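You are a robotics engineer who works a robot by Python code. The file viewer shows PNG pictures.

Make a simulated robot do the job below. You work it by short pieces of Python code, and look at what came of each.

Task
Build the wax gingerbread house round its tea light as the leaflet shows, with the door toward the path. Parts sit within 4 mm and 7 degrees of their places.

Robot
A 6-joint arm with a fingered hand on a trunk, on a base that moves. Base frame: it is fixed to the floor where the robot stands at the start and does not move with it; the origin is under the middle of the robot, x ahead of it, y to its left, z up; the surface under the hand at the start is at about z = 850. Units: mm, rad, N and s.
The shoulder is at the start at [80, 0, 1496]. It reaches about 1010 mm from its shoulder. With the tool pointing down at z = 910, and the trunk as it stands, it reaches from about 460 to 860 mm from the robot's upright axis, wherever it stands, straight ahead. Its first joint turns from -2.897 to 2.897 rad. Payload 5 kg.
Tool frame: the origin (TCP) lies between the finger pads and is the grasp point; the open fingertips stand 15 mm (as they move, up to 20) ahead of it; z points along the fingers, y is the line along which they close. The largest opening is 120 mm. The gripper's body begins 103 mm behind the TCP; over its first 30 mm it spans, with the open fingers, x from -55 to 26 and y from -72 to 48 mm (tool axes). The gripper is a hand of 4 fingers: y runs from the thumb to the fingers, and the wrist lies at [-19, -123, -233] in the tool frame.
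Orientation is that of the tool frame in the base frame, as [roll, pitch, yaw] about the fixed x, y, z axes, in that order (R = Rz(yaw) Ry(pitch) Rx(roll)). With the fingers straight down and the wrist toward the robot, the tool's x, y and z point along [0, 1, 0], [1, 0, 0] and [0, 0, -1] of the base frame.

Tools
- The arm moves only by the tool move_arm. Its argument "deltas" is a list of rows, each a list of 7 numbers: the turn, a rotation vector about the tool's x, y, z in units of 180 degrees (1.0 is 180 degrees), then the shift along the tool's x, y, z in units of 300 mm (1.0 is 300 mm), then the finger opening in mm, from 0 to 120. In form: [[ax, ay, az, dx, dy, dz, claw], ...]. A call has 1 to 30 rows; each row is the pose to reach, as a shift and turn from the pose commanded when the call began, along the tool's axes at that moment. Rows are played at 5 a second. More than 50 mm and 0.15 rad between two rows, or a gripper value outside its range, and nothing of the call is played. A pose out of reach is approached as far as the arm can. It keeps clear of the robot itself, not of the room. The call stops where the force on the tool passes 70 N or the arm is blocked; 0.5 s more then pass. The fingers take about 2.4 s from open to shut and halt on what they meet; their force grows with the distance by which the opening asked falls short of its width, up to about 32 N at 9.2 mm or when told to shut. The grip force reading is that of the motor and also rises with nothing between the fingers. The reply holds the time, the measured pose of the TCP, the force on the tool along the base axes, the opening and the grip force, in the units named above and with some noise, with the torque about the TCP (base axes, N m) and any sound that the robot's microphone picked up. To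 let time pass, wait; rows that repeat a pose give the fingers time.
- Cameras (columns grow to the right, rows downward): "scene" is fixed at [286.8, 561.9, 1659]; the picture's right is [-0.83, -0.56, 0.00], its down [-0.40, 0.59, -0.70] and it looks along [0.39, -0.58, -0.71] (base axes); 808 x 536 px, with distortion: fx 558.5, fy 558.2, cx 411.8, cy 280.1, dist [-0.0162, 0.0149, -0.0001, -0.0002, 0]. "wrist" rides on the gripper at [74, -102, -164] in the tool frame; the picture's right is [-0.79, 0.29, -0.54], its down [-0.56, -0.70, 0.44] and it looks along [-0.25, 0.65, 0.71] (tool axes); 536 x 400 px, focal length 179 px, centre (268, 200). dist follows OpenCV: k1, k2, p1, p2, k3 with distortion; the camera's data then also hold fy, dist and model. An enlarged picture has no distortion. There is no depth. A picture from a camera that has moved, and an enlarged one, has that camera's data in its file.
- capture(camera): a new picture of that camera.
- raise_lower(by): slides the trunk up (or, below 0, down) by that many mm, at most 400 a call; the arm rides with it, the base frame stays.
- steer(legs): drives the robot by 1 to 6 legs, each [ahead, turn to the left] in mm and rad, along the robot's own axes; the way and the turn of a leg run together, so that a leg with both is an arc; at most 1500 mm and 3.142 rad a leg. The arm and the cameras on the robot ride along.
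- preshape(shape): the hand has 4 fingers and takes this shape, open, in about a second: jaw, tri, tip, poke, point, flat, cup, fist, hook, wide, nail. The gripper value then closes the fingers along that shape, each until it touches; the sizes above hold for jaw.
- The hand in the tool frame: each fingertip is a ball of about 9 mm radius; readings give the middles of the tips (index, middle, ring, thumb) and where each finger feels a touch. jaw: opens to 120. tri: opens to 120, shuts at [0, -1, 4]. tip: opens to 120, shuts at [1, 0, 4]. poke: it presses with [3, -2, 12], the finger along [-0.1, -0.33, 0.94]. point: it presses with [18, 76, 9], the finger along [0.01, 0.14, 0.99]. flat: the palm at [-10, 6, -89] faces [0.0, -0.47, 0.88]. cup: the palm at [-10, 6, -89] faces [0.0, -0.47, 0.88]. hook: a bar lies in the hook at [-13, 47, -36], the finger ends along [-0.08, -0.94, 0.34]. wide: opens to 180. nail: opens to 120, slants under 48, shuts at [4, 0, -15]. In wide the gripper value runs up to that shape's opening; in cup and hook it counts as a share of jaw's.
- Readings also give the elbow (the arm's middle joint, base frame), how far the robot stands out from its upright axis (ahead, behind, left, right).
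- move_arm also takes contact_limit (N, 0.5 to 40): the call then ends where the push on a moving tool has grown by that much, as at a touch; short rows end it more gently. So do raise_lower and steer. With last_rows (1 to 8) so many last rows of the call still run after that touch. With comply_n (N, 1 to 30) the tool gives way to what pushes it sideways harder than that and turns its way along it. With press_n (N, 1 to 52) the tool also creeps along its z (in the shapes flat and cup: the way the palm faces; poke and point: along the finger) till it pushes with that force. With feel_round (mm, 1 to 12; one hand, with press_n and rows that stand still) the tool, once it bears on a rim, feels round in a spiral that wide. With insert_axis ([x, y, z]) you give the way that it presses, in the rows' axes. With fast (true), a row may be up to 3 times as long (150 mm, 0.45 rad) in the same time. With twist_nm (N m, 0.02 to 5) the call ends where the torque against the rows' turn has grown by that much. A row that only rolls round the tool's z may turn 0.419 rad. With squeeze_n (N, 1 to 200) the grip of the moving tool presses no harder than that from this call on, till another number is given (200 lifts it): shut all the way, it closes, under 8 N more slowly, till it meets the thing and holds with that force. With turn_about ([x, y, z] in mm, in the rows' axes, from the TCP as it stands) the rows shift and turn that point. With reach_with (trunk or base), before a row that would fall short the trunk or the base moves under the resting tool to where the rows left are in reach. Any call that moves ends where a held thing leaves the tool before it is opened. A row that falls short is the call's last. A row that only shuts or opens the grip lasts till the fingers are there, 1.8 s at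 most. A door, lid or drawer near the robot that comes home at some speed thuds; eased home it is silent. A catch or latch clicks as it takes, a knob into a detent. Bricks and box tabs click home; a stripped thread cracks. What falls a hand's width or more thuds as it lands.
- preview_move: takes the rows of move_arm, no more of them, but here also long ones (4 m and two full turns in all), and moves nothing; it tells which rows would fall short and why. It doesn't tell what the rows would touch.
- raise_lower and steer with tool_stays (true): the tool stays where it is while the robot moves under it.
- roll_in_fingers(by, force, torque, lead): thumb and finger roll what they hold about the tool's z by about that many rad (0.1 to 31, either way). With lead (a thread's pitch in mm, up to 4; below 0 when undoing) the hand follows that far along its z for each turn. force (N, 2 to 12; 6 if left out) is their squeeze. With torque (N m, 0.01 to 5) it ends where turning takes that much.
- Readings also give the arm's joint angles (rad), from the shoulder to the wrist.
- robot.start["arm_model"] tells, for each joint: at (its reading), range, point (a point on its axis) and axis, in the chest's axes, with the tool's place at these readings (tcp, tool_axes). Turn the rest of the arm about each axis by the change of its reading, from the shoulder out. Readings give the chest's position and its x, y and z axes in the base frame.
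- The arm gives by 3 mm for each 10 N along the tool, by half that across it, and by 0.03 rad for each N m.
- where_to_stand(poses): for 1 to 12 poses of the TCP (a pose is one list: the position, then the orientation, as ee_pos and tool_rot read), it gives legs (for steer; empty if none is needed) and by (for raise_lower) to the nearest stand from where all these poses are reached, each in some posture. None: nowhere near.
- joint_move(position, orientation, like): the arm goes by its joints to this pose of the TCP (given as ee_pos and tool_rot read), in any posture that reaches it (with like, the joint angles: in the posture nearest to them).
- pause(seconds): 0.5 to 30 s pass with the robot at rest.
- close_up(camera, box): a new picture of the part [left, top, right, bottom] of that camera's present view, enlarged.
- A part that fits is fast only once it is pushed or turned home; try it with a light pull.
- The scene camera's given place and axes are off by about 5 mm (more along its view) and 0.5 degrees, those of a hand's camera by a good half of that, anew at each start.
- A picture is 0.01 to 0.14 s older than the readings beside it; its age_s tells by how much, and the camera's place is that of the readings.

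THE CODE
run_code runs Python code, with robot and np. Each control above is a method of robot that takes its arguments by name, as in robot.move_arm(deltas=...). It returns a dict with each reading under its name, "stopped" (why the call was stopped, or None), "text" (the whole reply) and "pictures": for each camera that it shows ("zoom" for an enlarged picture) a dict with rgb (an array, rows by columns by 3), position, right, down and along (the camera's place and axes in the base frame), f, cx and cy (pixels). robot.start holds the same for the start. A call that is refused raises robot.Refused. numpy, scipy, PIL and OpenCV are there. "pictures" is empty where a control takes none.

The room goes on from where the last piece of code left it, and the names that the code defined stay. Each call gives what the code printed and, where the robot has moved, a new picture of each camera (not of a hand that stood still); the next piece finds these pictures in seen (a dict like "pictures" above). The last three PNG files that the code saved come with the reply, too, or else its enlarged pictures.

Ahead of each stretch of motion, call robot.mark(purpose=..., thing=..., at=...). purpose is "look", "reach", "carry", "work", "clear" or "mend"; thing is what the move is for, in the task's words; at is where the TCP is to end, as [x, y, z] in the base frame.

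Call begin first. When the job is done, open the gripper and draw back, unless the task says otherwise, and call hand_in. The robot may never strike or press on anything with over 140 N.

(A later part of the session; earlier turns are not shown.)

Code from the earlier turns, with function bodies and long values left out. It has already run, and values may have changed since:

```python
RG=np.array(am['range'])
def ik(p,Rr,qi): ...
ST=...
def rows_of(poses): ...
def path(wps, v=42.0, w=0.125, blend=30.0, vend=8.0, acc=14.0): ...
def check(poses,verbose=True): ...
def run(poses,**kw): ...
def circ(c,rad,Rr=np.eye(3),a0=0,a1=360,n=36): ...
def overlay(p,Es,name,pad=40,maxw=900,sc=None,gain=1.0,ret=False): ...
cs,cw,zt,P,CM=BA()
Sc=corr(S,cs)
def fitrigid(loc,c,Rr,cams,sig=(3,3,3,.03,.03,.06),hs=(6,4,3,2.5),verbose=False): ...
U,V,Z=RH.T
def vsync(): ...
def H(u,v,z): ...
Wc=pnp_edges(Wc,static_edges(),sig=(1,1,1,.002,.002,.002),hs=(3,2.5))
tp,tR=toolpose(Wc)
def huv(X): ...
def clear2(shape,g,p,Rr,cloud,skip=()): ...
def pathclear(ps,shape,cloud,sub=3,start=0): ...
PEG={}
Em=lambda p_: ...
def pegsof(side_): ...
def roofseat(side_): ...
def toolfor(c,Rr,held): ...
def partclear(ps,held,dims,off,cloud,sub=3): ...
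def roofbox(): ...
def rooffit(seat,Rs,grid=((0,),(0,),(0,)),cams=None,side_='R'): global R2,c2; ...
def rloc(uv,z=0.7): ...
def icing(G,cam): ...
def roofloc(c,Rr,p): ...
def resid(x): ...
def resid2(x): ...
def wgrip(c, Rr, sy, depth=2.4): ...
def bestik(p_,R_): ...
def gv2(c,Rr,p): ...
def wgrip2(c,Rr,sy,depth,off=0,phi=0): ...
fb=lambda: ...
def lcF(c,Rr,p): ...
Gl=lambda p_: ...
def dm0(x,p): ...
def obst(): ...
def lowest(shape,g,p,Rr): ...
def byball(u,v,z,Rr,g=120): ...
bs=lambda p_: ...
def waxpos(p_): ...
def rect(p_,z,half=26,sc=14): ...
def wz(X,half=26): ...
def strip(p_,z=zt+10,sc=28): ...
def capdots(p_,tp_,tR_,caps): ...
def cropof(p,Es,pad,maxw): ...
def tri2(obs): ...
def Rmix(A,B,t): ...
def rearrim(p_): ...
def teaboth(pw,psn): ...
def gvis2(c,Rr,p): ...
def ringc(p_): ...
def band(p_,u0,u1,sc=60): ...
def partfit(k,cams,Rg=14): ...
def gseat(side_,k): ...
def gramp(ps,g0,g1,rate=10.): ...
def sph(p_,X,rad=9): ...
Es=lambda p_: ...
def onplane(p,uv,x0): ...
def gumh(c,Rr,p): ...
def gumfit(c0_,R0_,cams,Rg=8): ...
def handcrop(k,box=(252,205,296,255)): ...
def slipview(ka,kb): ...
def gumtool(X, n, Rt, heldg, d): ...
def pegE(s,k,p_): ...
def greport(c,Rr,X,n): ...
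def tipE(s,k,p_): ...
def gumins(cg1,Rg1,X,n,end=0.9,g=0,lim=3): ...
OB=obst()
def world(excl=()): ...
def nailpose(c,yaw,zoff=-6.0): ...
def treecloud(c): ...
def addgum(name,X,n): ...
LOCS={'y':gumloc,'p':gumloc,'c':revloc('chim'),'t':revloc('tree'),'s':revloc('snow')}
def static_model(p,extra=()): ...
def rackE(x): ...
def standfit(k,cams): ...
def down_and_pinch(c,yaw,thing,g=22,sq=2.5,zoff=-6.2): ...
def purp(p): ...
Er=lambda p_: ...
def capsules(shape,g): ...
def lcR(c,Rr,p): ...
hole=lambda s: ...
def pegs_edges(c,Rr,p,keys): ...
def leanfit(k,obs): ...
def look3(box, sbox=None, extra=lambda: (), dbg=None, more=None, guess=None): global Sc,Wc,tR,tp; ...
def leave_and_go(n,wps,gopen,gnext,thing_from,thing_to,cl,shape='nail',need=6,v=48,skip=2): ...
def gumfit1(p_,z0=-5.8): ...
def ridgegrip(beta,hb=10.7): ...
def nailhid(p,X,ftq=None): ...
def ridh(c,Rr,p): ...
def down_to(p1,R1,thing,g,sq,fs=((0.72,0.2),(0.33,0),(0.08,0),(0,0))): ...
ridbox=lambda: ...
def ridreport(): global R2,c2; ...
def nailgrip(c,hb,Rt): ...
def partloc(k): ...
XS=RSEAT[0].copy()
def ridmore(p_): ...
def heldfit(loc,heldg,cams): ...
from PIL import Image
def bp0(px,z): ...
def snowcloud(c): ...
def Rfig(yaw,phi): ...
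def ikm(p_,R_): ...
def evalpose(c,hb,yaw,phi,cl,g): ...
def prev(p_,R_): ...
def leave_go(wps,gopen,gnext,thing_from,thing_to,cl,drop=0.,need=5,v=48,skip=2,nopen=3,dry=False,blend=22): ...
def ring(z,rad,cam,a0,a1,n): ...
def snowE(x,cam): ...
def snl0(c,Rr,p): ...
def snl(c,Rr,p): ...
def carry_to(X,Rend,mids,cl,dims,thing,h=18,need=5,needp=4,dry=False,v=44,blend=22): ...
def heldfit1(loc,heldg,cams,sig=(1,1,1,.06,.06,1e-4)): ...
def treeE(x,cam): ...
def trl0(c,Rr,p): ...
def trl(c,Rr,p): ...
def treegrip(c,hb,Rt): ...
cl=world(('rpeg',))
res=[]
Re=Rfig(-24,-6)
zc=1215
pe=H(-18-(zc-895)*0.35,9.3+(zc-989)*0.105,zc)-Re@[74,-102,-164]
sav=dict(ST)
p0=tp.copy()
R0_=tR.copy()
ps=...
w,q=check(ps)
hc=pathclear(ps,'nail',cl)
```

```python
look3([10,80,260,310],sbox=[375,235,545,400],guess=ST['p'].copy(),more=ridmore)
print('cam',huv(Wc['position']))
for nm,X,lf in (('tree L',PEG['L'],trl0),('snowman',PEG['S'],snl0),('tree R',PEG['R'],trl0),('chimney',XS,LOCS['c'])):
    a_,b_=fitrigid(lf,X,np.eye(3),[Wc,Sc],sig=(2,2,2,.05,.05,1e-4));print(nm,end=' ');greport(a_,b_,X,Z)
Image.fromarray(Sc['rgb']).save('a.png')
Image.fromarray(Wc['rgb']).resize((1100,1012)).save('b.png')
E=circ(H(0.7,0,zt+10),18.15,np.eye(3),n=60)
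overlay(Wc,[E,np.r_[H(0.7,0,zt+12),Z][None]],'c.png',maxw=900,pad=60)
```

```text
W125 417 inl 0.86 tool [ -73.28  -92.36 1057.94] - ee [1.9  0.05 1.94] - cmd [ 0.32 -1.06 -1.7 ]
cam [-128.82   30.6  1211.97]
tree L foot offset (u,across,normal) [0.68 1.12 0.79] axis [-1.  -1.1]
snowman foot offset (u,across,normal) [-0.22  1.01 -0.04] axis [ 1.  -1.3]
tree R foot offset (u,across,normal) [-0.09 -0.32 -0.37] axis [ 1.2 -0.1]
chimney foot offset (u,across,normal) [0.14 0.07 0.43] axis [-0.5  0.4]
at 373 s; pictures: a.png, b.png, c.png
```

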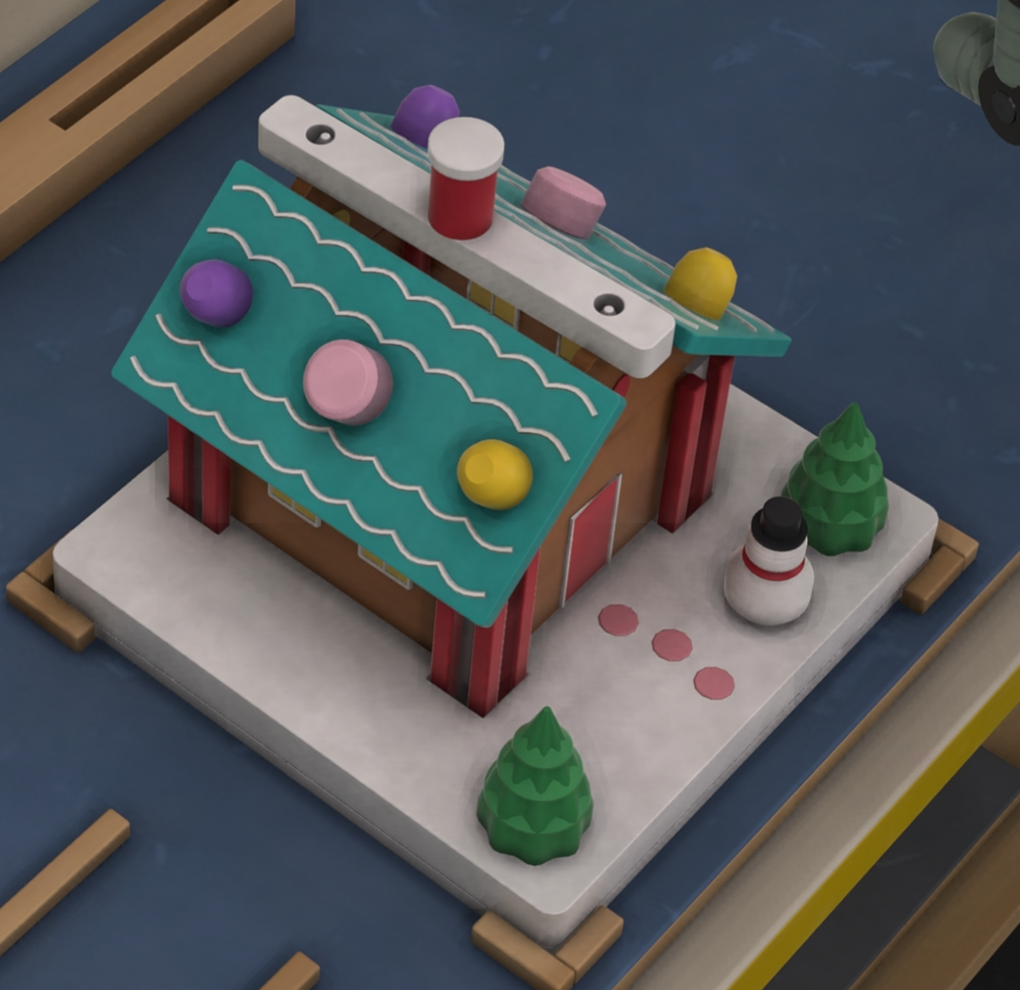

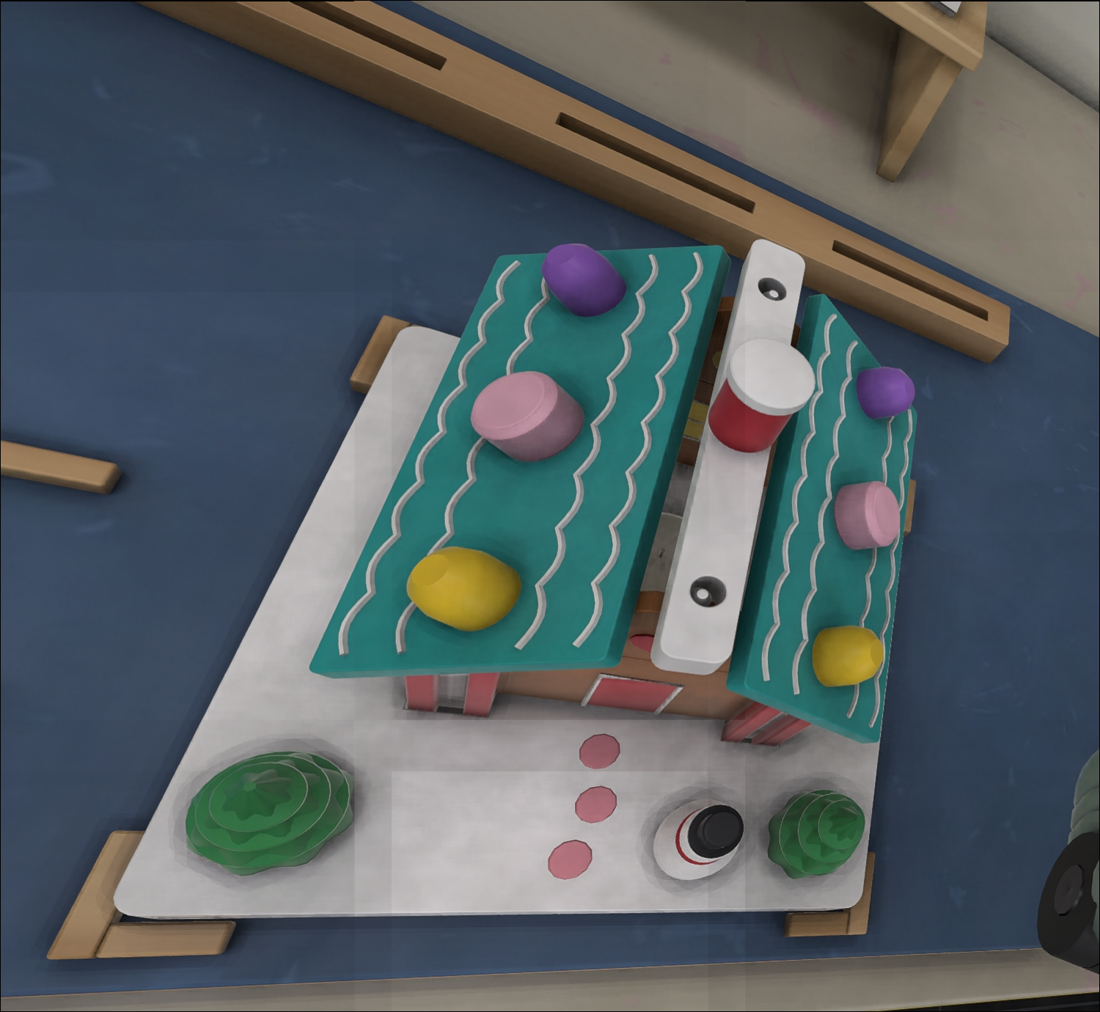

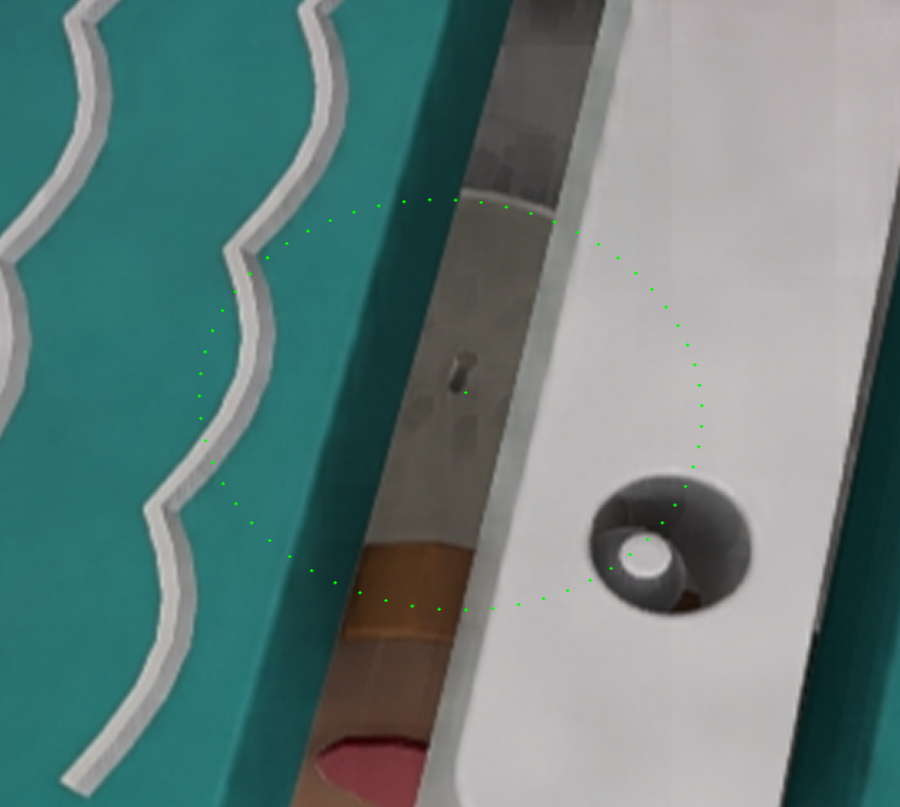

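Request:
hand_in()

```text
Handed in.
```

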